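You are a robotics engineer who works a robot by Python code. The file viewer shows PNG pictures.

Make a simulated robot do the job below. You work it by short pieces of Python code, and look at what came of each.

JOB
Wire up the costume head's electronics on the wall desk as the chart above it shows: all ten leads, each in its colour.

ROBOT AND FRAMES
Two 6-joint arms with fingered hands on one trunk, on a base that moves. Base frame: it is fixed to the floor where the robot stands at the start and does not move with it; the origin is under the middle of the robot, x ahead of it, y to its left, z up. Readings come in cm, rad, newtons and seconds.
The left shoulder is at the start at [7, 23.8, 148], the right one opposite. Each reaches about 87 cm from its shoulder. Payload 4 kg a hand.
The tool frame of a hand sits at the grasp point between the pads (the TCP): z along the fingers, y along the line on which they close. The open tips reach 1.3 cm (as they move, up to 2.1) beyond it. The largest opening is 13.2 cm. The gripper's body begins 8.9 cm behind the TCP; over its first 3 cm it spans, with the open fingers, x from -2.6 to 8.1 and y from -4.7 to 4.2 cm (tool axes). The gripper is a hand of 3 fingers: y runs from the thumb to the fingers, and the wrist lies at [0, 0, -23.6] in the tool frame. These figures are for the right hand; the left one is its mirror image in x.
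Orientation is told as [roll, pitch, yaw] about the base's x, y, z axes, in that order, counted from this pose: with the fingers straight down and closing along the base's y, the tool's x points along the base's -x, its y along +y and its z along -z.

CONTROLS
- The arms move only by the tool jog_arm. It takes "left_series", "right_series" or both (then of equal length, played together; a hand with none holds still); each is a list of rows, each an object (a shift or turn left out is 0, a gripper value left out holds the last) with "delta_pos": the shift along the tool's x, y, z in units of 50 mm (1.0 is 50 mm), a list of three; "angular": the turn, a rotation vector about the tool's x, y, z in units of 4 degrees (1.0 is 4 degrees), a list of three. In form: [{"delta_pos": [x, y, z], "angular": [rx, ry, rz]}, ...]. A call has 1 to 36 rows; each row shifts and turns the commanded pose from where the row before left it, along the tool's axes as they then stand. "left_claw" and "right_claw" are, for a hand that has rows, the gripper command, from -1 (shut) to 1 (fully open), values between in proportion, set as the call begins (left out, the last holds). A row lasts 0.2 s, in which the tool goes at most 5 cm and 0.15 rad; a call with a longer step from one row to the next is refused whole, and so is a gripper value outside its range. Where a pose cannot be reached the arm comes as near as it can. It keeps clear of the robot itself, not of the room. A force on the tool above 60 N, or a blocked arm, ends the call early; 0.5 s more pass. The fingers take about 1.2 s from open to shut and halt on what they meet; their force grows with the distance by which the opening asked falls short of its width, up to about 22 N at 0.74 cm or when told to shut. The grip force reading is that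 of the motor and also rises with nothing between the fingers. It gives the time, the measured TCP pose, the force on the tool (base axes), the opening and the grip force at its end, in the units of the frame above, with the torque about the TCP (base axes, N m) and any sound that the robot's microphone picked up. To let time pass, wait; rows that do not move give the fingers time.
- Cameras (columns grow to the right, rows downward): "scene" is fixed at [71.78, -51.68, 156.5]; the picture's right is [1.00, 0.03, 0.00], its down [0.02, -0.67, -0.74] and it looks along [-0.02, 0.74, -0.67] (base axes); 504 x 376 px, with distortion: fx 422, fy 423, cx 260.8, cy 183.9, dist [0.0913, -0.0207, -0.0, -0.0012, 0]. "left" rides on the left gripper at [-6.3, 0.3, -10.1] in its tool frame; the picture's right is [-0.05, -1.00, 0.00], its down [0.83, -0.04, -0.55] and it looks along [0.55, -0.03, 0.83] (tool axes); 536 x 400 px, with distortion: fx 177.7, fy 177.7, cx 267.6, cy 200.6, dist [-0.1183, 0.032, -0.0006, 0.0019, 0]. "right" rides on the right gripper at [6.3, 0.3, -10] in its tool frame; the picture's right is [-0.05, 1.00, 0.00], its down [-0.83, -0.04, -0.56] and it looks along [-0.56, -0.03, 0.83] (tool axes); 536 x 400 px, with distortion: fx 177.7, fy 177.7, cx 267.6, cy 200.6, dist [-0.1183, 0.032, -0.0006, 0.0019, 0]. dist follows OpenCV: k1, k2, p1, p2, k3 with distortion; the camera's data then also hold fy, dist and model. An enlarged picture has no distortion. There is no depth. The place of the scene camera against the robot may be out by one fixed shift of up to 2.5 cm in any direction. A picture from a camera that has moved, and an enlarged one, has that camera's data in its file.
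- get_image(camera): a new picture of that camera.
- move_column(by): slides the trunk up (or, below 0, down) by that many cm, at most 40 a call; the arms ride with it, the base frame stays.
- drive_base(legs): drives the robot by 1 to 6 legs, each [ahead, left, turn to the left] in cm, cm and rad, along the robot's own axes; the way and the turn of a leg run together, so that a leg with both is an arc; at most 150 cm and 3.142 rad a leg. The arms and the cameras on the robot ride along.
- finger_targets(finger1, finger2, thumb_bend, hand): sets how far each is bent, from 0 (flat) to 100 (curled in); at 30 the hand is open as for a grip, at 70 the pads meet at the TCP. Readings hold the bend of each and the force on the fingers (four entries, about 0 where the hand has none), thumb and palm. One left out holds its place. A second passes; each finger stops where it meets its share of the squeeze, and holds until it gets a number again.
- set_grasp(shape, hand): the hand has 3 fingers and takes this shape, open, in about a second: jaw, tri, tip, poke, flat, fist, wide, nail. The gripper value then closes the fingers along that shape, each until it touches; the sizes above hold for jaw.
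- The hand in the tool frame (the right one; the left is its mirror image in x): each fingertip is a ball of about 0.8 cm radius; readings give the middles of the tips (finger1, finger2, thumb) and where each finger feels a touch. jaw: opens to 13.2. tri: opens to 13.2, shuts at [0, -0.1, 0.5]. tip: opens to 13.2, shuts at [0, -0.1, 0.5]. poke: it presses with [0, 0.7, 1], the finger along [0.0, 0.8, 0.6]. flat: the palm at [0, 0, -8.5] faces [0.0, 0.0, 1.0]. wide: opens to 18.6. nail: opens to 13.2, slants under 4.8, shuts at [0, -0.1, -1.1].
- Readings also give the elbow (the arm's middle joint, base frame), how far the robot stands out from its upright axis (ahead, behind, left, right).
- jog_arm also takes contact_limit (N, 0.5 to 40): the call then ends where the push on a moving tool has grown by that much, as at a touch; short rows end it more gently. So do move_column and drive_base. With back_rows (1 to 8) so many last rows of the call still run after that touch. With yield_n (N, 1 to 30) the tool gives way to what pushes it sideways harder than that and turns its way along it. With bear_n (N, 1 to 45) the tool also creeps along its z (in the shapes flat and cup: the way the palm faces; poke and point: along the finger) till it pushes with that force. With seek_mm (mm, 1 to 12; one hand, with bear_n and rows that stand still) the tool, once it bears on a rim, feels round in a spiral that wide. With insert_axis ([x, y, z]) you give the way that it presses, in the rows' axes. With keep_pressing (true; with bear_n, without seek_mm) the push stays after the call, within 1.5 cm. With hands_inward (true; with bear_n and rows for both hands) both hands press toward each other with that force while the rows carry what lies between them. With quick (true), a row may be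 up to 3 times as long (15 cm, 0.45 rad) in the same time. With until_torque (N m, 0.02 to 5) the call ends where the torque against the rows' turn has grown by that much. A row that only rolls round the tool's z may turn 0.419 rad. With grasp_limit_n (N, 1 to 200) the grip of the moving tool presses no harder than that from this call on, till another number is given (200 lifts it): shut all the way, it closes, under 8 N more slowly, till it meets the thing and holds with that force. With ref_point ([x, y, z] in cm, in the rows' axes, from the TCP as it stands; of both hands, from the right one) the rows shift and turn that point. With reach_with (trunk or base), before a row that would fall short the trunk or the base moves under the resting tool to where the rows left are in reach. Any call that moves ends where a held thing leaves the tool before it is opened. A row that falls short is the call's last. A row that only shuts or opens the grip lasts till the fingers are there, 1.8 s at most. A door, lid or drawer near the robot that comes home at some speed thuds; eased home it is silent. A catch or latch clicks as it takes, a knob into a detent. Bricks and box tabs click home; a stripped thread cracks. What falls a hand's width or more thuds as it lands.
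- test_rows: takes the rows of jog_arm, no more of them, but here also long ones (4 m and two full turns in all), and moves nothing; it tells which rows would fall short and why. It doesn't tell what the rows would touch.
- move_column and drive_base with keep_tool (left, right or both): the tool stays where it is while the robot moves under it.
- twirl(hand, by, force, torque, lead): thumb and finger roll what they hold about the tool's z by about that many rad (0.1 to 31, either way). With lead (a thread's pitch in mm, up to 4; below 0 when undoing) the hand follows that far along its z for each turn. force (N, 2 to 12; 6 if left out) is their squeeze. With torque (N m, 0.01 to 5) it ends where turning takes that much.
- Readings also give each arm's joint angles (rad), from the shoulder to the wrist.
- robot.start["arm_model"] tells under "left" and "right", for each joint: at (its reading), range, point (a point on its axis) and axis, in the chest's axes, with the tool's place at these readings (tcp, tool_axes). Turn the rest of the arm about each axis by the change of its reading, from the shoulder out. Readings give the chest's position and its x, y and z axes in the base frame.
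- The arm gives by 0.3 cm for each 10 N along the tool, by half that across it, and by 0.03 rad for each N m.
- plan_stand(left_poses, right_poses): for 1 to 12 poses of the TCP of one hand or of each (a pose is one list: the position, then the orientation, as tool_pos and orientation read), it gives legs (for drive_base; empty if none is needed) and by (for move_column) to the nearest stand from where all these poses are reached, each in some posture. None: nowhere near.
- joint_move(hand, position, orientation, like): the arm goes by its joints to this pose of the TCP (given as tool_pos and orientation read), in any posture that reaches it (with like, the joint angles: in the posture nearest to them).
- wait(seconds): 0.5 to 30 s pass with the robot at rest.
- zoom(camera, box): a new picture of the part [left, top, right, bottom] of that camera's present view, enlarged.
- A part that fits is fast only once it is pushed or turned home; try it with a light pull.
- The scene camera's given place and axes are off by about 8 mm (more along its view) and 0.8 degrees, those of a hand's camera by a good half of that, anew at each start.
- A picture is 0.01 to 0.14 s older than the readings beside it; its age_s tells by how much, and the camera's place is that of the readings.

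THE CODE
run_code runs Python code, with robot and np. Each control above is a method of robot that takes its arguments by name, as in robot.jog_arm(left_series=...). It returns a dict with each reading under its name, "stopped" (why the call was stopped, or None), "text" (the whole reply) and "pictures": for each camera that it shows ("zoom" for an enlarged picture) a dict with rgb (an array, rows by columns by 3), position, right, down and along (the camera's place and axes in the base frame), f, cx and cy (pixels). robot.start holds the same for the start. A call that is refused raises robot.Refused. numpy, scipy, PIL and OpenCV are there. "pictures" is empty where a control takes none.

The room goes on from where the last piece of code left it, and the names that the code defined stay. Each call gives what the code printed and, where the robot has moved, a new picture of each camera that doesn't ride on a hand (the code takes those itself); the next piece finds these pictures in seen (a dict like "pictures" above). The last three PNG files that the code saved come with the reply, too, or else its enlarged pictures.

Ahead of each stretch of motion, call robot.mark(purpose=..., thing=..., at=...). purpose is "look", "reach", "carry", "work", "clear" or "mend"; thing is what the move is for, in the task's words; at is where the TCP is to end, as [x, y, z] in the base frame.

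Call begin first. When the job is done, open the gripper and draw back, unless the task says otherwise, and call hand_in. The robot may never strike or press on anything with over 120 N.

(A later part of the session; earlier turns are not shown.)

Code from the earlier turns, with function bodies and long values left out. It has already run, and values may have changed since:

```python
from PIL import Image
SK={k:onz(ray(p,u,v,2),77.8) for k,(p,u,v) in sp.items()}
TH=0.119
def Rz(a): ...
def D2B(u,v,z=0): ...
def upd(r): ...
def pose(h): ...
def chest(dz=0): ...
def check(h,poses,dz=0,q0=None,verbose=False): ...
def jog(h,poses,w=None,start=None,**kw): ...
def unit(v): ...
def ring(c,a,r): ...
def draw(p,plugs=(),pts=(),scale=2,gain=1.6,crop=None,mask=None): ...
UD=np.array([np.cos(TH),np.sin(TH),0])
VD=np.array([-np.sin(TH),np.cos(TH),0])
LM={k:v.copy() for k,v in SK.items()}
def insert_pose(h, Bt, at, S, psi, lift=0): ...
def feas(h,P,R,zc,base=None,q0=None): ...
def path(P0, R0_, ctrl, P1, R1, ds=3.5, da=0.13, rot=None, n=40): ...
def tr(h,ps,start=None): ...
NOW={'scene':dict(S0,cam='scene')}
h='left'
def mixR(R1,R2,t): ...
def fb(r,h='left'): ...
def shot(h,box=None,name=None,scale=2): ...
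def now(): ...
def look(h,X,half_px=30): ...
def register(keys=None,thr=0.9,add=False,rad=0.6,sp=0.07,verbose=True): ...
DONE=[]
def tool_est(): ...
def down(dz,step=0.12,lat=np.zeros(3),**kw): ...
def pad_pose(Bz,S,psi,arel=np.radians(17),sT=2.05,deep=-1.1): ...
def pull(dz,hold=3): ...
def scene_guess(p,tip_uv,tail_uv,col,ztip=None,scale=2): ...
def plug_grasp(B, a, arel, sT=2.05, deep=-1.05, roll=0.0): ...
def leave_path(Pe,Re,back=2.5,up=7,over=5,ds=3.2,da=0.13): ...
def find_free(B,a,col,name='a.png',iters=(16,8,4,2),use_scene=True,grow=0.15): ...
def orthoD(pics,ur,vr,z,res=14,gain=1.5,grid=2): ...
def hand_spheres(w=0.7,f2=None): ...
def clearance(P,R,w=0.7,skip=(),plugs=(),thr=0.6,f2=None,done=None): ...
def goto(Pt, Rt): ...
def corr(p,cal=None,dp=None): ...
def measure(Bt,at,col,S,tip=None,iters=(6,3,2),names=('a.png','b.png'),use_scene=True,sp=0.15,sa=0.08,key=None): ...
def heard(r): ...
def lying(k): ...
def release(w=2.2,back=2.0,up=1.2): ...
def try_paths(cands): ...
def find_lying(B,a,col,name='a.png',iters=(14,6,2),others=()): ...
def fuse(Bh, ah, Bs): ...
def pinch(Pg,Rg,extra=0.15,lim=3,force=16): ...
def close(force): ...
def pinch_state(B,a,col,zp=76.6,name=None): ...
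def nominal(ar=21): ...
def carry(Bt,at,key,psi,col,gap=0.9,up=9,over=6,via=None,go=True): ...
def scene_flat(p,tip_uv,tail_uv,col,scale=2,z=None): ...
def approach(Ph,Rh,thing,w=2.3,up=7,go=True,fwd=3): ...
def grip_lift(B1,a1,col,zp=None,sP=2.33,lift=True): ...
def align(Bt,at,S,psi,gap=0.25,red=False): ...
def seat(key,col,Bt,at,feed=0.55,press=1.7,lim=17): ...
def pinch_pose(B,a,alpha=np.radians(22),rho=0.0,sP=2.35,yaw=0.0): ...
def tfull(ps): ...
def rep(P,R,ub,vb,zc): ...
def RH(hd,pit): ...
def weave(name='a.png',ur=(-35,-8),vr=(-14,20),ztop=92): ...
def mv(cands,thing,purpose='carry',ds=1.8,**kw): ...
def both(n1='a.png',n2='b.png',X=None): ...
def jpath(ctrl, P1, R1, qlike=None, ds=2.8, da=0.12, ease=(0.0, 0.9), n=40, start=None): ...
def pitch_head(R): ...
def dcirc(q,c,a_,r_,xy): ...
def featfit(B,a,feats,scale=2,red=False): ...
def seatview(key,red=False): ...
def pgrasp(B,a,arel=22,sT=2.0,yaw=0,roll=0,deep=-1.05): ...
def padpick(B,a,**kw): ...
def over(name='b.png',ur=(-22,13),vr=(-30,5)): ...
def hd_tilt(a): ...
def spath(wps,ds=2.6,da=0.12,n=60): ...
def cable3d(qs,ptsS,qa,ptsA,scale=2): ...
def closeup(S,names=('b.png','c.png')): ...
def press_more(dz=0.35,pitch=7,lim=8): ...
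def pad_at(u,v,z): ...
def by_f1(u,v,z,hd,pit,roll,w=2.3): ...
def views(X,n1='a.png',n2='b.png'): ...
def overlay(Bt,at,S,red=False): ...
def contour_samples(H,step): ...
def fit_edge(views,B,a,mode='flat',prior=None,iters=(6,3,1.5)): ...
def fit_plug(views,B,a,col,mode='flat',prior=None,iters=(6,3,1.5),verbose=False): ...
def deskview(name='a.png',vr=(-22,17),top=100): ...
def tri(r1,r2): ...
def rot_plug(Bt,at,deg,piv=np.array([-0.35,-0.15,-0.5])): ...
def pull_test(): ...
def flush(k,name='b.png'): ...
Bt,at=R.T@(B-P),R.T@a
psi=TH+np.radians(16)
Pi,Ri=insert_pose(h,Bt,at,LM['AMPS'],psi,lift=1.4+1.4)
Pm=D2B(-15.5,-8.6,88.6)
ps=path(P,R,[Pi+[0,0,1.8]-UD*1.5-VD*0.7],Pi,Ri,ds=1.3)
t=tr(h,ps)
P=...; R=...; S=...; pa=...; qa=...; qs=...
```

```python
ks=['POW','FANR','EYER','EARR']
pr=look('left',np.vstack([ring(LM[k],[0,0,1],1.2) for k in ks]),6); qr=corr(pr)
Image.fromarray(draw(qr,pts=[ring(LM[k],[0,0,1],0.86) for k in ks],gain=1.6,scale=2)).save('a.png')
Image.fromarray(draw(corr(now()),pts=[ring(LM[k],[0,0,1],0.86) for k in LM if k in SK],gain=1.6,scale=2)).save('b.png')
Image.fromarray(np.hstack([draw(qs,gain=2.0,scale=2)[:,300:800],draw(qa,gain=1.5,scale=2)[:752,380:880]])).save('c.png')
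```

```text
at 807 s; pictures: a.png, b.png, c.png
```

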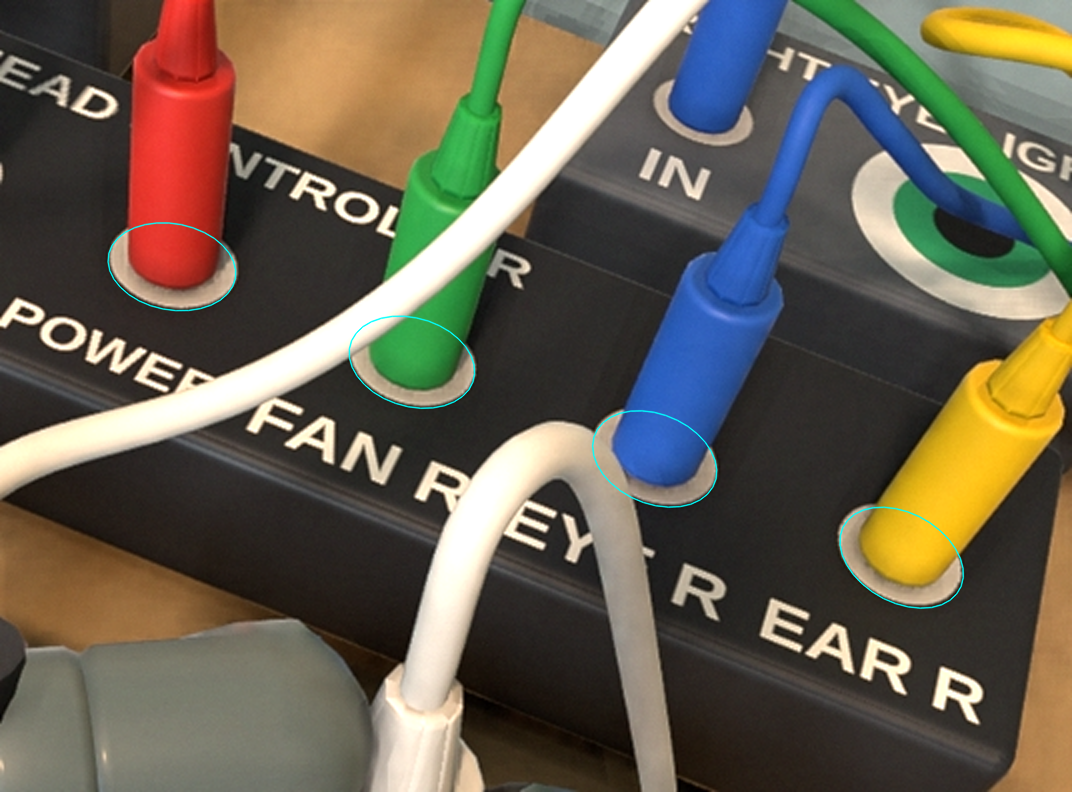

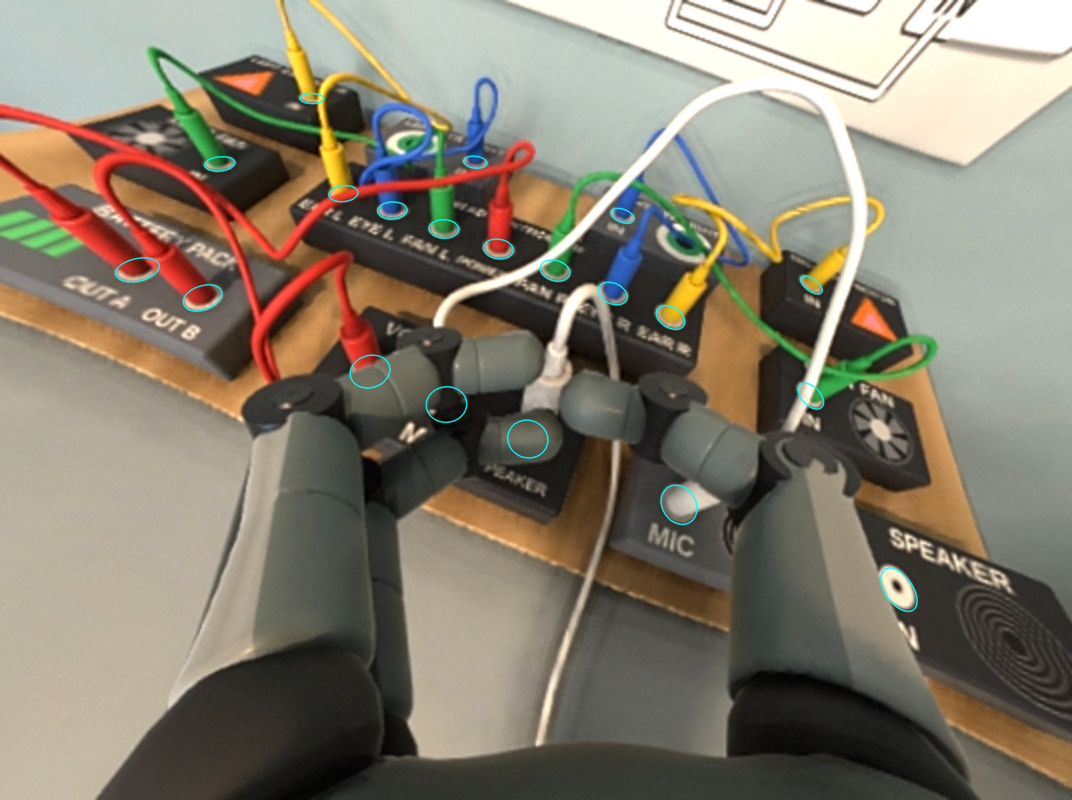

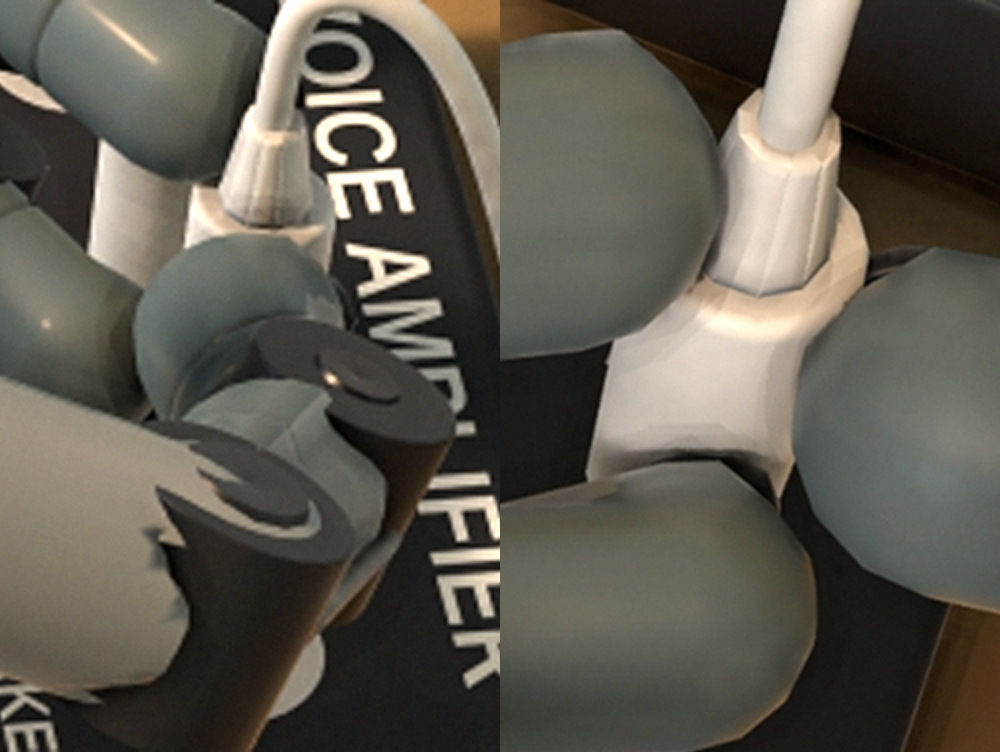

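```python
dp0=-UD*0.07; NOW['dp']=dp0; qa=corr(pa,dp=dp0)
Fa={'body':[(493,342),(480,410),(468,470),(672,465),(660,497),(748,250),(746,280),(725,195)],'top':[(617,112),(622,138),(648,165),(682,174),(710,162),(720,128),(640,88)],'base':[(588,278),(640,297),(680,290),(708,260)]}
Fs={'body':[(490,200),(486,245),(635,205),(630,265)],'top':[(552,110),(605,118),(578,145),(550,128),(603,135)],'base':[(520,190),(540,220),(575,228),(611,205)]}
P,R=tool_est(); B,a=featfit(P+R@Bt,R@at,[(qa,Fa),(qs,Fs)]); Bt2,at2=R.T@(B-P),R.T@a; print('tool',Bt2,at2,'tip-S',Rz(-TH)@(B-a*1.4-S),Rz(-TH)@a)
B_,a_=featfit(P+R@Bt,R@at,[(qa,Fa)]); print('hand only',R.T@(B_-P),R.T@a_,'tip-S',Rz(-TH)@(B_-a_*1.4-S))
Image.fromarray(np.hstack([draw(qs,[(B,a,False)],gain=2,scale=1.4),draw(qa,[(B,a,False)],gain=1.5,scale=1.4)[:526]])).save('b.png')
for pp in (16,19,22):
    Pi,Ri=insert_pose(h,Bt2,at2,S,TH+np.radians(pp)); print(pp,pitch_head(Ri),clearance(Pi,Ri,0.4,thr=1.2,f2=0.2),clearance(Pi,Ri,2.3,thr=1.2),check(h,[(Pi-[0,0,0.7],Ri)]))
```

```text
res [ 0.4  0.1  0.2  0.1  0.3  0.1  0.1  0.8  0.4 -0.4  0.1  0.8  0.3 -0.6  0.5  0.5  0.2  0.3  0.3  0.2 -0.2 -0.  -0.1 -0.8 -0.   0.5 -0.9  0.2  0.1 -1.3 -1.1
  0.1 -0.   0.1 -0.1 -0.  -0.1]
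tool [1.64 0.2  0.69] [-0.89 -0.09 -0.44] tip-S [-0.2  -0.09  1.4 ] [0.02 0.03 1.  ]
res [ 0.1 -0.2  0.1 -0.1  0.2 -0.2 -0.2  0.4  0.1 -0.7 -0.3  0.5  0.1 -0.7  0.2  0.2 -0.1  0.1  0.2 -0.1  0.1  0.1 -0.  -0.1]
hand only [1.56 0.2  0.62] [-0.89 -0.09 -0.45] tip-S [-0.22 -0.08  1.49]
16 (26, 19) {'amp': 0.23, 'pAMPM': 0.59} {'amp': 0.18, 'pAMPM': 0.54, 'pMIC': 1.08} (np.float64(0.0), np.float64(0.142), np.float64(0.32), array([-0.24,  0.41,  0.  ,  1.43, -0.68, -0.22,  2.86]))
19 (26, 22) {'amp': 0.23, 'pAMPM': 0.76} {'amp': 0.18, 'pAMPM': 0.7, 'pMIC': 0.91} (np.float64(0.0), np.float64(0.091), np.float64(0.38), array([-0.23,  0.38,  0.  ,  1.44, -0.73, -0.28,  2.91]))
22 (26, 25) {'amp': 0.23, 'pAMPM': 0.93} {'amp': 0.18, 'pAMPM': 0.86, 'pMIC': 0.72} (np.float64(0.0), np.float64(0.054), np.float64(0.42), array([-0.22,  0.35,  0.  ,  1.45, -0.78, -0.33,  2.95]))
at 807 s; pictures: b.png
```

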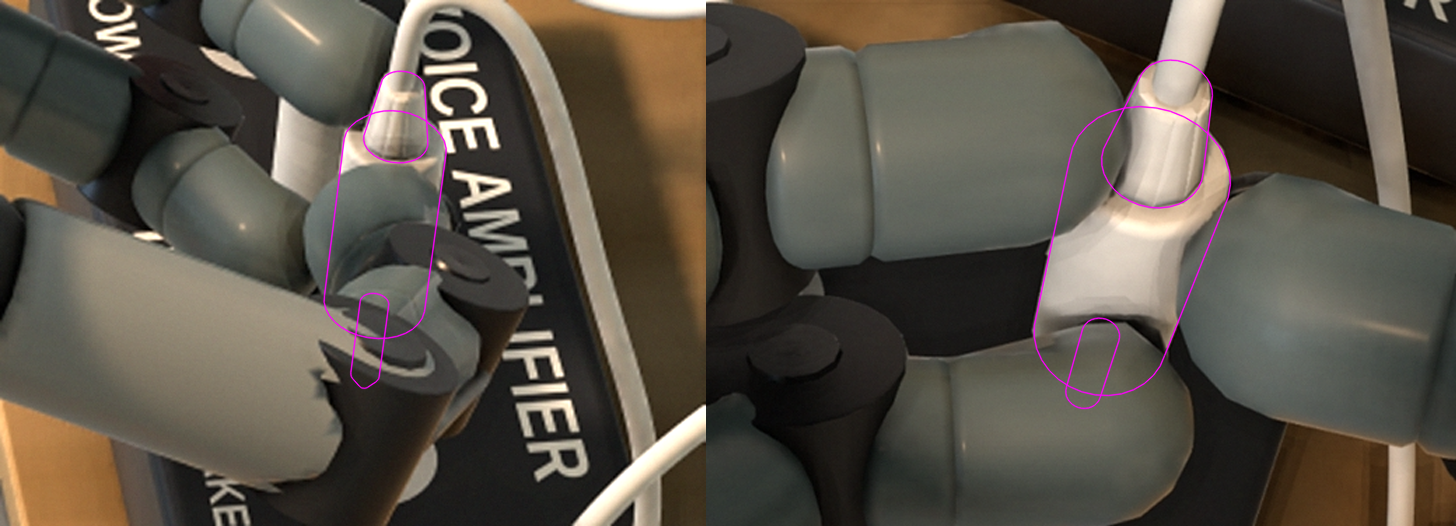

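```python
Bt=np.array([1.62,0.2,0.70]); at=unit(np.array([-0.886,-0.09,-0.452])); psi=TH+np.radians(17)
r=align(Bt,at,S,psi,gap=0.3); fb(r)
now(); NOW['dp']=dp0; P,R=tool_est(); T=P+R@(Bt-at*1.4); d=Rz(-TH)@(T-S); print(d)
pr=look('left',np.vstack([ring(LM[k],[0,0,1],1.2) for k in ks]),6); qr=corr(pr)
Image.fromarray(draw(qr,pts=[ring(LM[k],[0,0,1],0.86) for k in ks],gain=1.6,scale=2)).save('b.png')
qa,qs=overlay(Bt,at,S)
```

```text
t 807.8 stop None P [81.67, 19.18, 83.01] F [-0.5, -0.6, -0.1] w 0.02 gf 6.2 bend [73.0, 77.0, 87.0] ff [5.0, 0.0, 0.0, 0.1, 5.2, 0.0] tips [[-1.22, 1.05, -0.89], [1.24, 0.37, -1.4], [0.07, -1.05, -1.2]] touch [[-0.68, 0.58, -0.34], None, [-0.41, -0.5, -0.38]]
[ 0.08 -0.01  0.32]
predicted tip-socket [ 0.03 -0.1   0.38] axis [-0.  0.  1.]
at 808 s; pictures: scene, b.png, a.png
```

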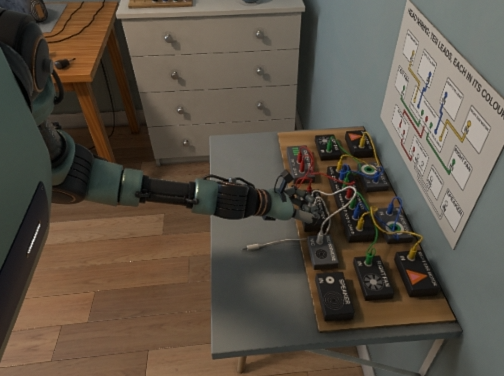

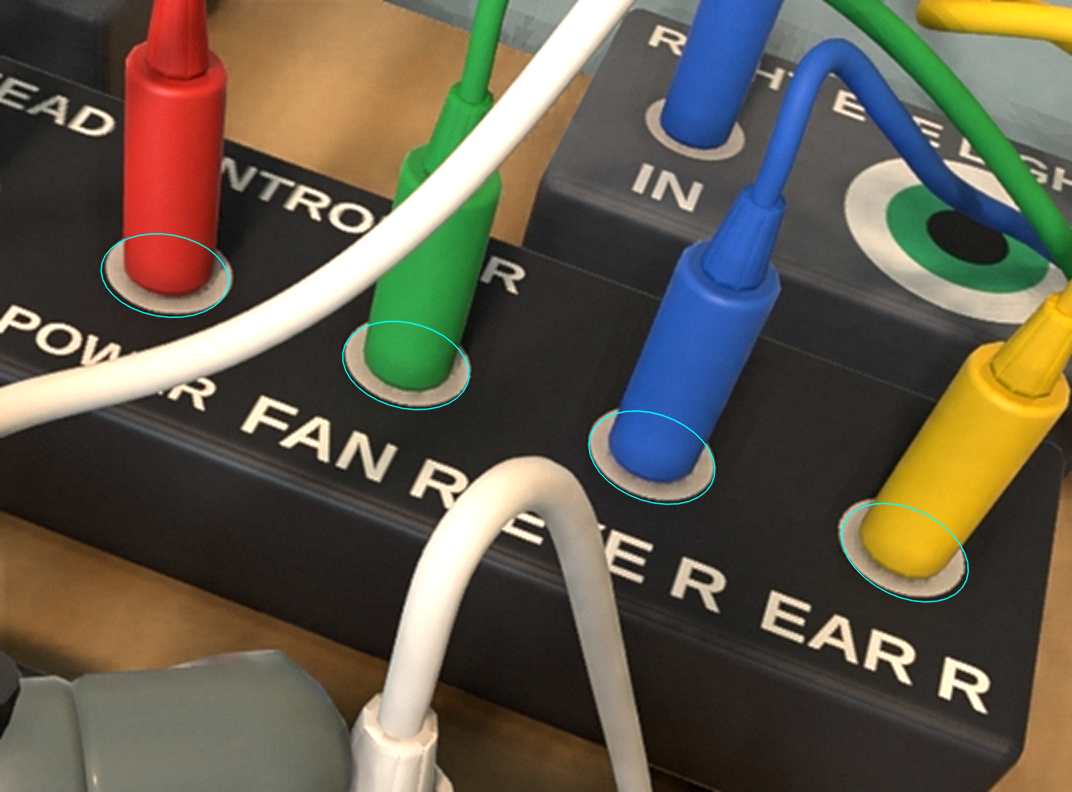

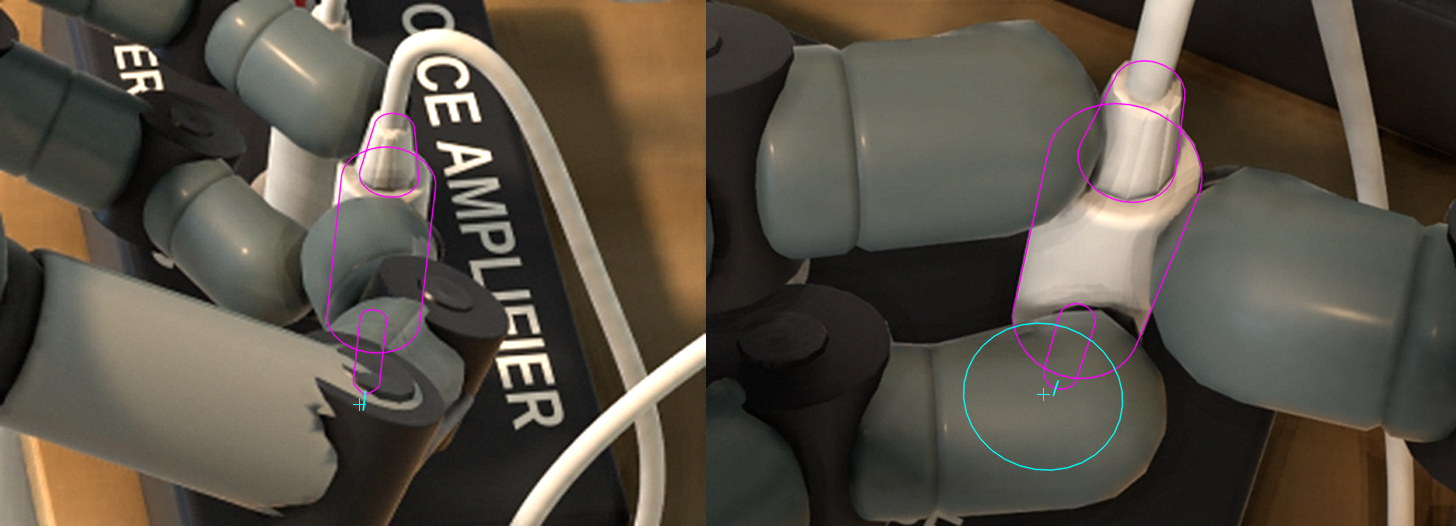

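```python
d=np.array([0.03,-0.05,0.35]); z0=pose(h)[0][2]
robot.mark(purpose='work',thing='white plug into amplifier SPEAKER',at=(pose(h)[0]-[0,0,1.75]).tolist())
r=down(d[2]+0.6,step=0.17,lat=-(UD*d[0]+VD*d[1]),contact_limit=3.0); fb(r); dep=z0-pose(h)[0][2]-d[2]; print('depth',dep)
qa,qs=overlay(Bt,at,S)
```

```text
t 809.9 stop None P [81.57, 18.97, 82.32] F [-0.2, -0.4, 2.5] w 0.0 gf 11.6 bend [73.0, 77.0, 87.0] ff [7.8, 0.0, 0.1, 0.1, 7.4, 0.0] tips [[-1.22, 1.05, -0.89], [1.24, 0.37, -1.4], [0.07, -1.05, -1.2]] touch [[-0.67, 0.58, -0.22], None, [-0.38, -0.48, -0.3]]
depth 0.34000000000001196
predicted tip-socket [-0.01 -0.06 -0.42] axis [-0.  0.  1.]
at 810 s; pictures: scene, a.png
```

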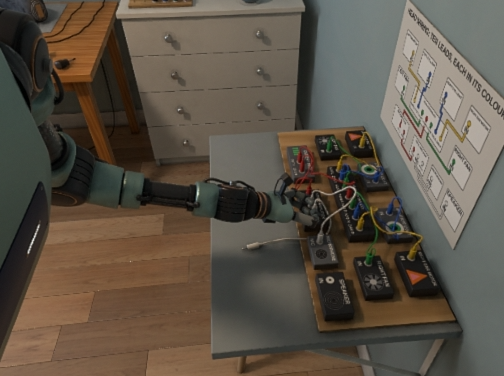

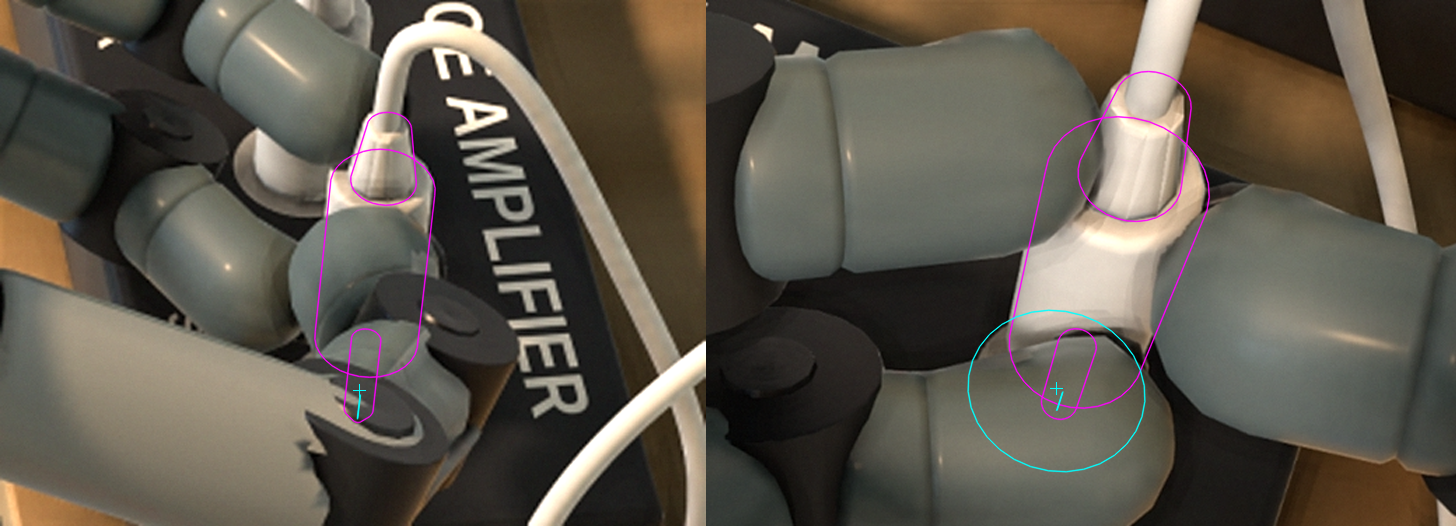

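```python
z1=pose(h)[0][2]
r=down(1.9,step=0.15,contact_limit=17,left_claw=-1,grasp_limit_n=200); fb(r); print('depth',z1-pose(h)[0][2]+dep)
ok=any('snap' in x for x in heard(r))
if ok: F=pull_test()
seatview('AMPS',False)
```

```text
t 812.8 stop None P [81.79, 18.9, 81.23] F [0.3, 0.1, 18.0] w 0.0 gf 21.7 bend [72.0, 79.0, 88.0] ff [26.1, 0.0, 0.0, 0.1, 20.7, 0.1] tips [[-1.22, 1.05, -0.89], [1.21, 0.06, -1.4], [0.01, -0.83, -1.19]] touch [[-0.66, 0.82, -0.41], None, [-0.26, -0.35, -0.41]]
  >> ['heard: snap']
depth 1.430000000000001
pull F -1.6 moved 0.01 []
at 815 s; pictures: scene, a.png
```

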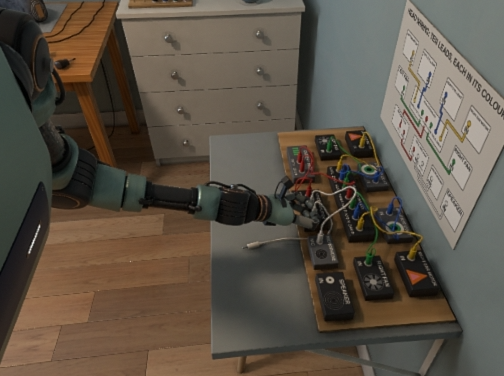

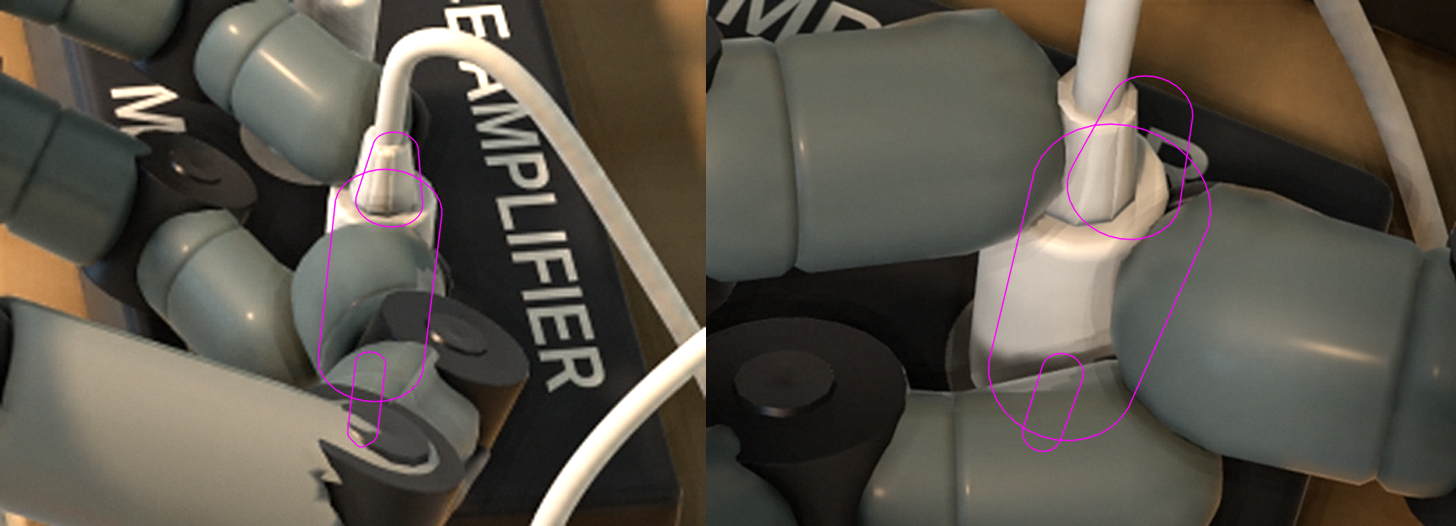

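```python
DONE.append('AMPS')
r=release(w=2.3,back=2.4,up=1.8)
seatview('AMPS',False); flush('AMPS')
pT=look('scene',[D2B(-32,-17,76),D2B(-32,-5,76),D2B(-6,-5,84),D2B(-6,-26,79)],3); Image.fromarray(draw(corr(pT),gain=1.8,scale=2)).save('c.png')
```

```text
release None [-0.5, -0.5, -0.2] [0.0, 0.1, 0.0, 0.0, 0.0, 0.0] []
at 818 s; pictures: scene, a.png, b.png, c.png
```

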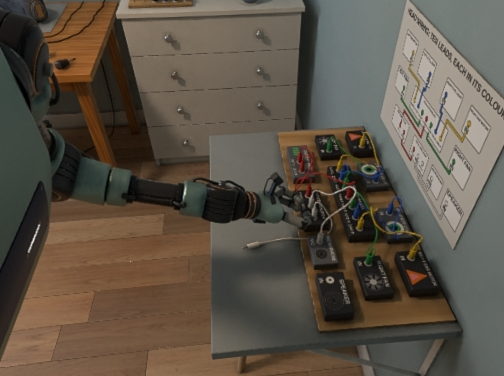

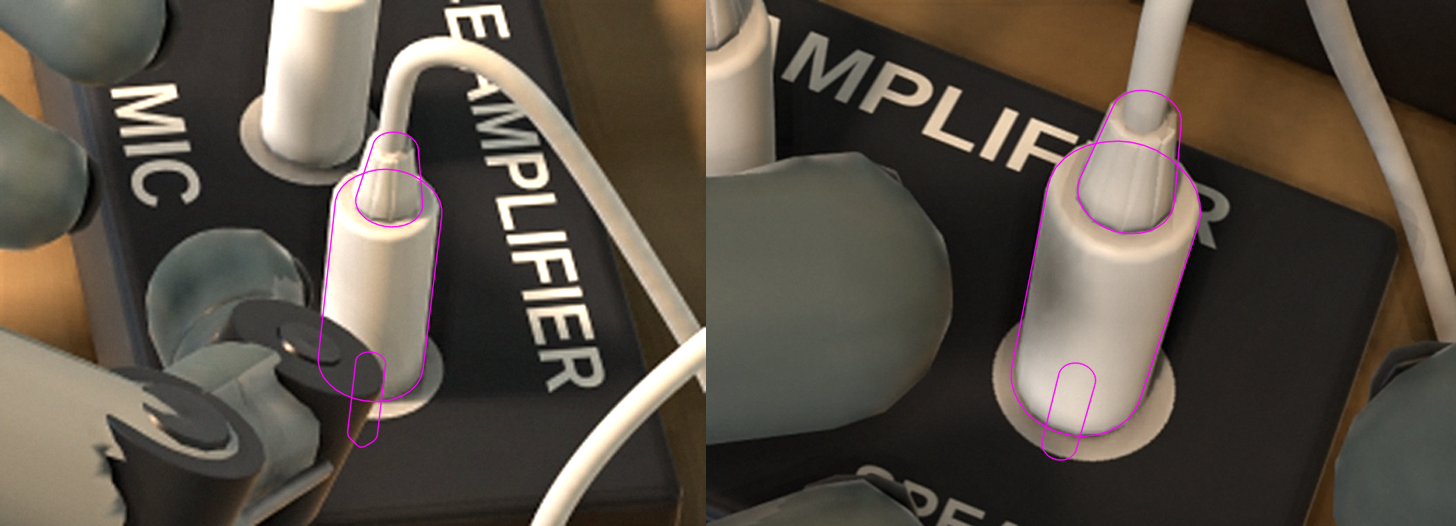

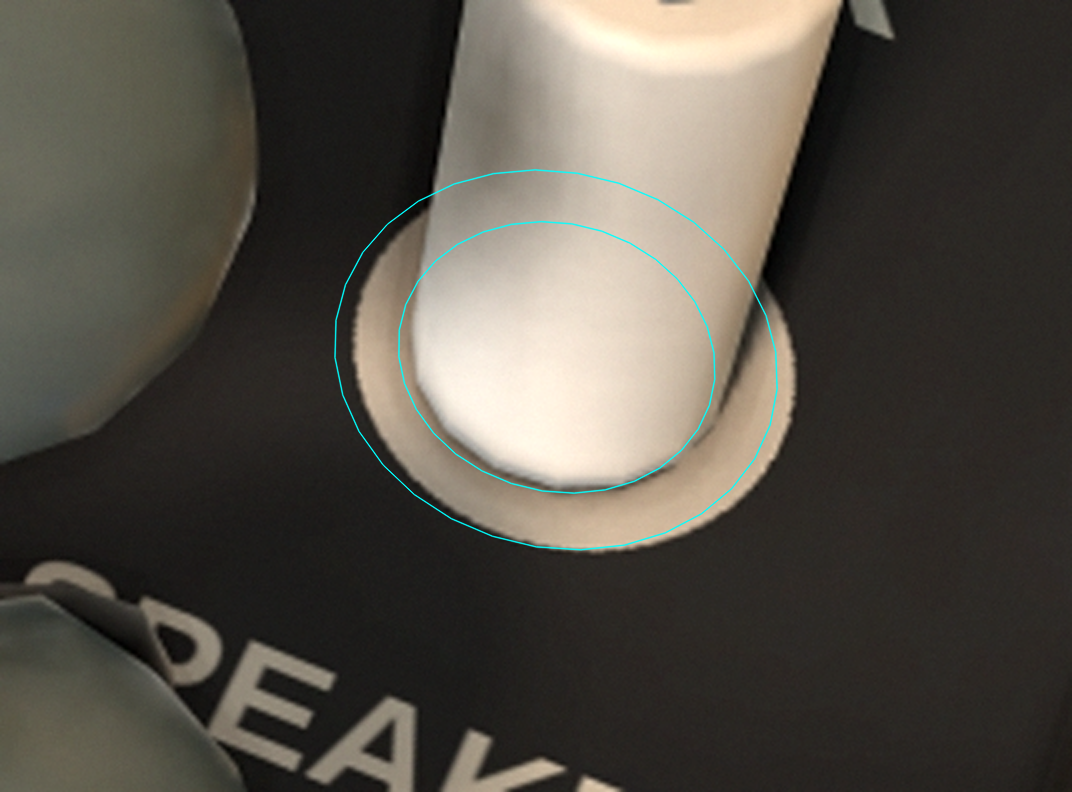

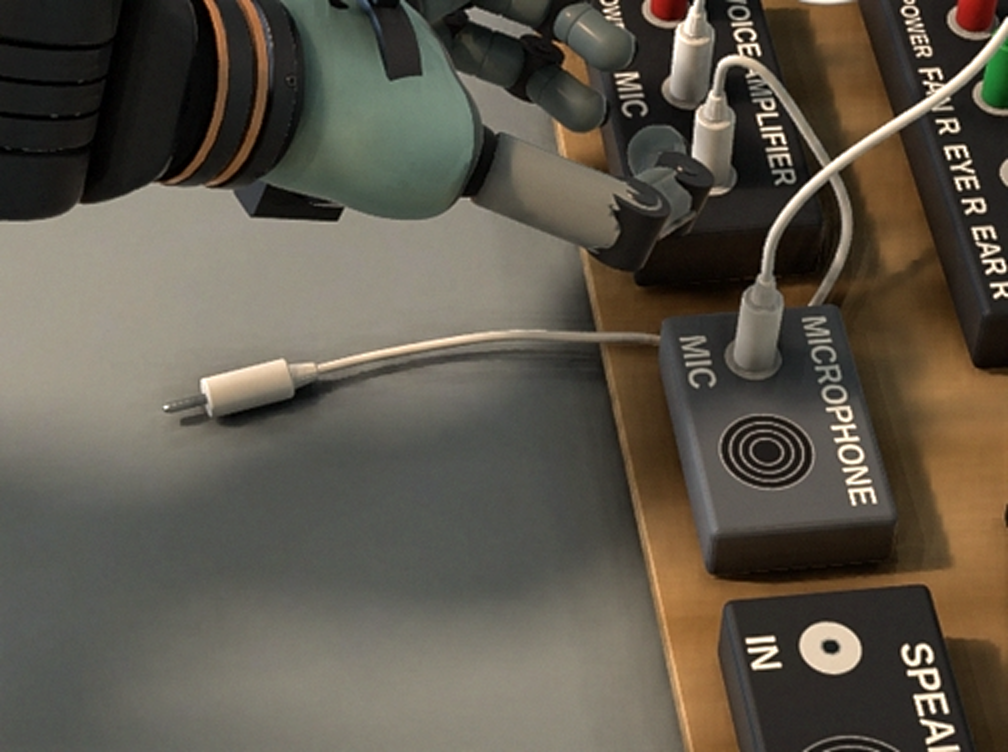

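```python
wl=scene_flat(pT,(163,409),(317,370),'white')
B,a=wl; Pg,Rg,_,_=pinch_pose(B,a,alpha=np.radians(17),sP=2.33)
print(feas(h,Pg,Rg,chest()[0][2]))
P,R=pose(h); Ph=Pg+[0,0,3.0]
cands=[spath([(D2B(-16,-8.3,85),RH(18,45)),(D2B(-20.5,-9.7,84.8),RH(15,76)),(D2B(-23.5,-10.5,82.3),RH(12,98)),(Ph,Rg)],ds=2.6,da=0.14)]
print(check(h,cands[0]),len(cands[0]))
ps=try_paths(cands)
if ps and 'short' not in tr(h,ps+[(Pg-[0,0,0.5],Rg)]):
    print([(i,clearance(p,r_,2.3,thr=1.0)) for i,(p,r_) in enumerate(ps) if clearance(p,r_,2.3,thr=1.0)])
    robot.mark(purpose='reach',thing='white speaker lead, free plug',at=Pg.tolist())
    r=jog(h,ps); fb(r)
    register(add=False,sp=0.15)
    (wl2,)=find_lying(*wl,'white',iters=(10,5,2))
```

```text
scene [-26.58 -10.84  76.6 ] heading 12.3 len 5.02 (5.02) e 0.16
(array([ 0.1 ,  0.44,  0.  ,  1.33,  0.48, -1.75,  1.68]), np.float64(7.323373489603912e-15), np.float64(0.260673578950112))
(np.float64(0.0), np.float64(0.182), np.float64(0.35), array([ 0.08,  0.48,  0.  ,  1.43,  0.53, -1.82,  1.73])) 11
[]
t 820.1 stop None P [67.33, 12.58, 79.46] F [0.1, 0.2, 0.1] w 2.13 gf 0.0 bend [68.0, 68.0, 52.0] ff [0.0, 0.0, 0.0, 0.0, 0.0, 0.1] tips [[-1.15, 2.07, -1.05], [1.24, 2.01, -1.11], [-0.07, -2.04, -1.23]] touch None
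reg {} dp [0. 0. 0.]
white [-26.52 -10.97  76.6 ] moved [ 0.06 -0.13] heading 12.0 e 0.11
at 820 s; pictures: scene, a.png
```

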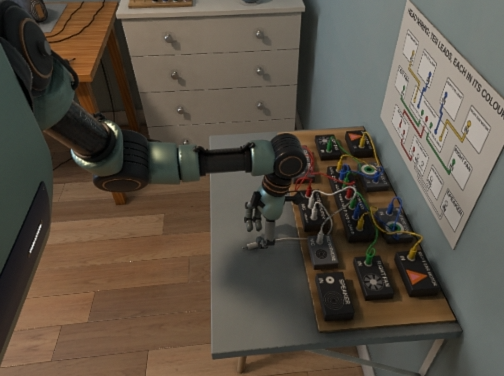

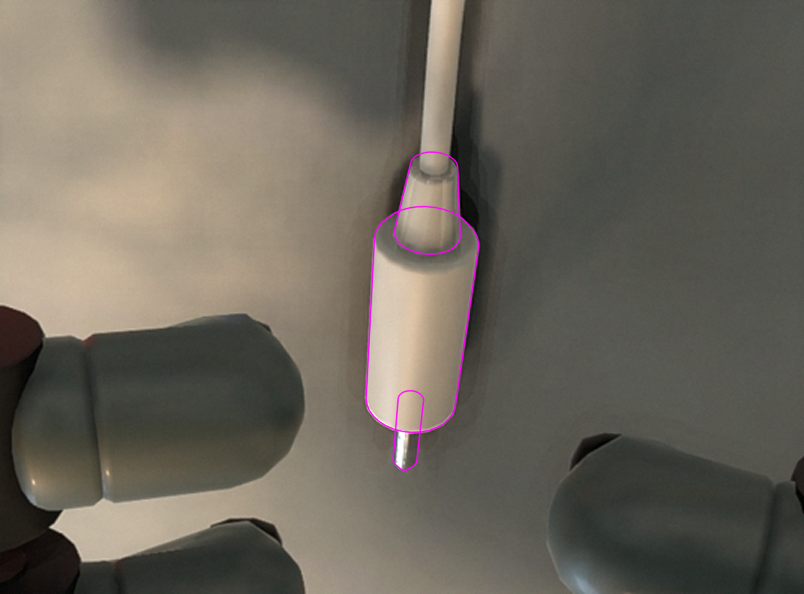

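```python
B,a=wl2
Pg,Rg,Bt,at=pinch_pose(B,a,alpha=np.radians(17),sP=2.33)
r=pinch(Pg,Rg,extra=0.7,lim=2.5)
B1,a1,s_,l_=pinch_state(B,a,'white',name='b.png')
if abs(l_)<0.3 and abs(s_-2.3)<0.35 and (r['stopped'] or r['left_finger forces'][0]>0.8):
    r=grip_lift(B1,a1,'white',sP=2.3)
    P,R=tool_est(); Bt=np.array([1.8,-0.2,0.2]); at=unit(np.array([-0.93,0.02,-0.36]))
    B2,a2=find_free(P+R@Bt,R@at,'white',iters=(8,4,2))
    P,R=tool_est(); print('tool',R.T@(B2-P),R.T@a2)
    Btp=np.array([1.76,-0.19,0.12]); atp=unit(np.array([-0.935,0.02,-0.35]))
    for ps_ in (-12,0,8):
        psi=TH+np.radians(ps_)
        Pi,Ri=insert_pose(h,Btp,atp,LM['SPK'],psi,lift=1.4+1.2)
        wps=[(D2B(-22.5,-11.5,85),RH(10,92)),(D2B(-18,-16,92),RH(6,60)),(D2B(-13,-21.5,94),RH(ps_*0.7,34)),(Pi+[0,0,8.5],Ri)]
        ps=spath(wps,ds=2.4); print(ps_,len(ps),tr(h,ps)[:100],check(h,ps),feas(h,Pi-[0,0,3.2],Ri,chest()[0][2]-8.5,q0=check(h,ps)[3])[:2],clearance(Pi-[0,0,2.6],Ri,2.3,thr=1))
```

```text
t 824.1 stop stopped in row 16 (left hand): the force on the tool changed by as much as was asked; the commanded pose now lies on the row's line, as far along as the tool got P [67.12, 12.72, 76.15] F [1.2, -0.1, 1.5] w 2.3 gf 0.2 bend [69.0, 68.0, 52.0] ff [1.6, 0.0, 0.0, 0.0, 0.0, 0.0] tips [[-1.11, 1.84, -1.09], [1.24, 2.01, -1.11], [-0.07, -2.04, -1.23]] touch [[-1.57, 1.43, -0.26], None, None]
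  >> ["stopped in row 16 (left hand): the force on the tool changed by as much as was asked; the commanded pose now lies on the row's line, as far along as the tool got"]
pose err [-0.03  0.28 -0.31]
white [-26.49 -10.94  76.6 ] moved [0.03 0.03] heading 11.9 e 0.08
pinch at s 2.36 lat 0.20 dz -0.30
white [-26.48 -10.94  76.6 ] moved [0. 0.] heading 11.9 e 0.08
pinch at s 2.36 lat 0.20 dz -0.30
t 825.4 stop None P [67.23, 12.55, 76.06] F [-0.16, 0.33, 1.17] w 0.56 gf 10.0 bend [74.0, 74.0, 57.0] ff [3.9, 4.5, 0.0, 0.1, 7.9, 0.1] tips [[-1.19, 0.88, -1.08], [1.17, 0.95, -1.07], [0.03, -1.34, -1.18]] touch [[-0.93, 0.43, -0.62], [0.84, 0.47, -0.35], [0.3, -0.72, -0.59]]
t 826.7 stop None P [67.26, 12.64, 78.7] F [-0.1, -0.2, -0.2] w 0.51 gf 9.8 bend [74.0, 73.0, 89.0] ff [3.6, 4.9, 0.0, 0.1, 8.2, 0.1] tips [[-1.19, 0.88, -1.08], [1.17, 0.95, -1.07], [0.02, -1.26, -1.2]] touch [[-0.86, 0.39, -0.63], [0.74, 0.53, -0.35], [0.28, -0.62, -0.56]]
plug [-26.61 -11.04  79.14] heading 13.1 tilt 2.4 tip z 79.09 e 0.14
tool [ 1.94 -0.16  0.11] [-0.95  0.02 -0.32]
-12 14 every row is in reach (np.float64(0.0), np.float64(0.223), np.float64(0.32), array([-0.36,  0.34,  0.  ,  1.91,  0.6 , -0.34,  1.25])) (array([-0.34,  0.3 ,  0.  ,  1.8 ,  0.79, -0.28,  1.  ]), np.float64(2.915455514908088e-14)) {'MIC': 0.65, 'SPK': 0.16}
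0 14 every row is in reach (np.float64(0.0), np.float64(0.222), np.float64(0.2), array([-0.36,  0.16,  0.  ,  1.95, -0.  , -0.37,  1.71])) (array([-0.35,  0.14,  0.  ,  1.84,  0.01, -0.27,  1.68]), np.float64(2.1867361844134196e-11)) {'MIC': 0.67, 'SPK': 0.16}
8 14 every row is in reach (np.float64(0.0), np.float64(0.222), np.float64(0.2), array([-0.36,  0.03,  0.  ,  1.95, -0.33, -0.41,  1.93])) (array([-0.34,  0.02,  0.  ,  1.84, -0.43, -0.32,  2.03]), np.float64(9.374631084404414e-15)) {'MIC': 0.73, 'SPK': 0.16}
at 827 s; pictures: scene, b.png, a.png
```

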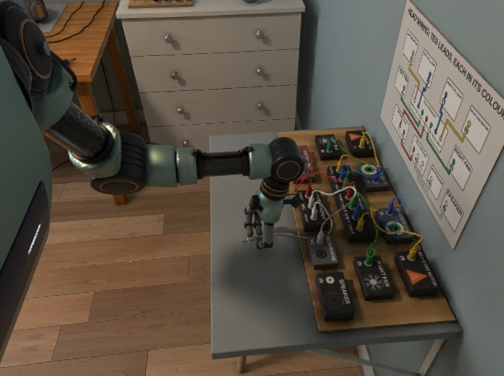

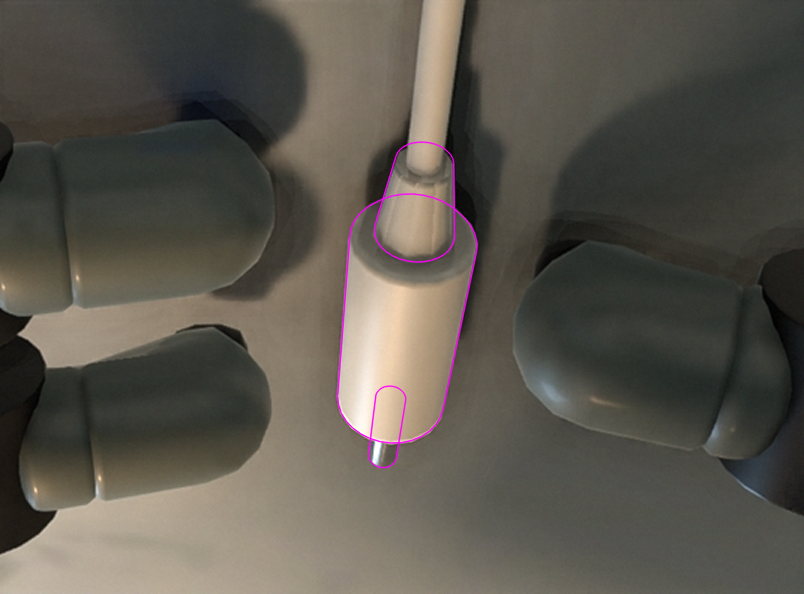

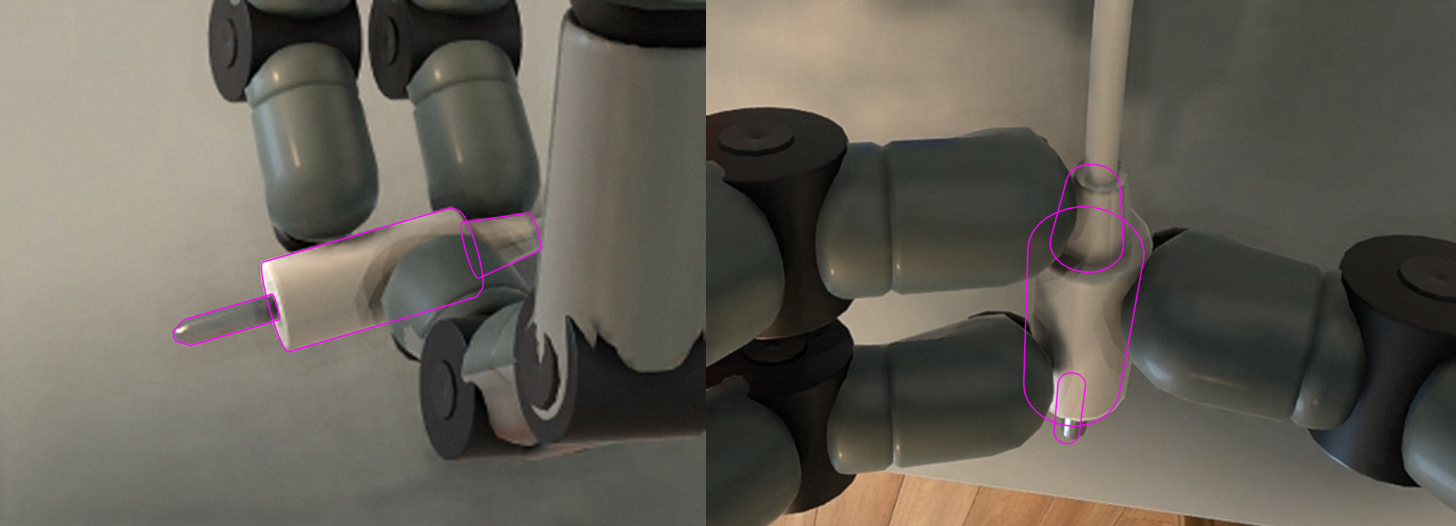

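```python
ps_=-6; psi=TH+np.radians(ps_); Btp=np.array([1.82,-0.19,0.12]); atp=unit(np.array([-0.94,0.02,-0.34]))
Pi,Ri=insert_pose(h,Btp,atp,LM['SPK'],psi,lift=1.4+1.2)
wps=[(D2B(-22.5,-11.5,85),RH(10,92)),(D2B(-18,-16,91.5),RH(6,60)),(D2B(-13.2,-21.3,93.3),RH(ps_*0.7,34)),(Pi+[0,0,8.3],Ri)]
ps=spath(wps,ds=2.2); t=tr(h,ps); print(t)
if 'short' not in t:
    robot.mark(purpose='carry',thing='white speaker lead, plug to speaker IN',at=(Pi-[0,0,2.6]).tolist())
    r=jog(h,ps); fb(r)
    pz=over('c.png',ur=(-20,3),vr=(-28,3)); Image.fromarray(draw(corr(now()),gain=1.5,scale=2)).save('b.png')
```

```text
every row is in reach
t 830.1 stop None P [84.13, 1.39, 92.28] F [-0.4, -0.1, -0.8] w 0.47 gf 9.5 bend [74.0, 74.0, 89.0] ff [3.8, 4.3, 0.1, 0.0, 7.9, 0.0] tips [[-1.19, 0.88, -1.08], [1.19, 0.9, -1.07], [0.02, -1.26, -1.2]] touch [[-0.81, 0.27, -0.57], [0.66, 0.5, -0.43], [0.26, -0.68, -0.64]]
at 830 s; pictures: scene, c.png, b.png
```

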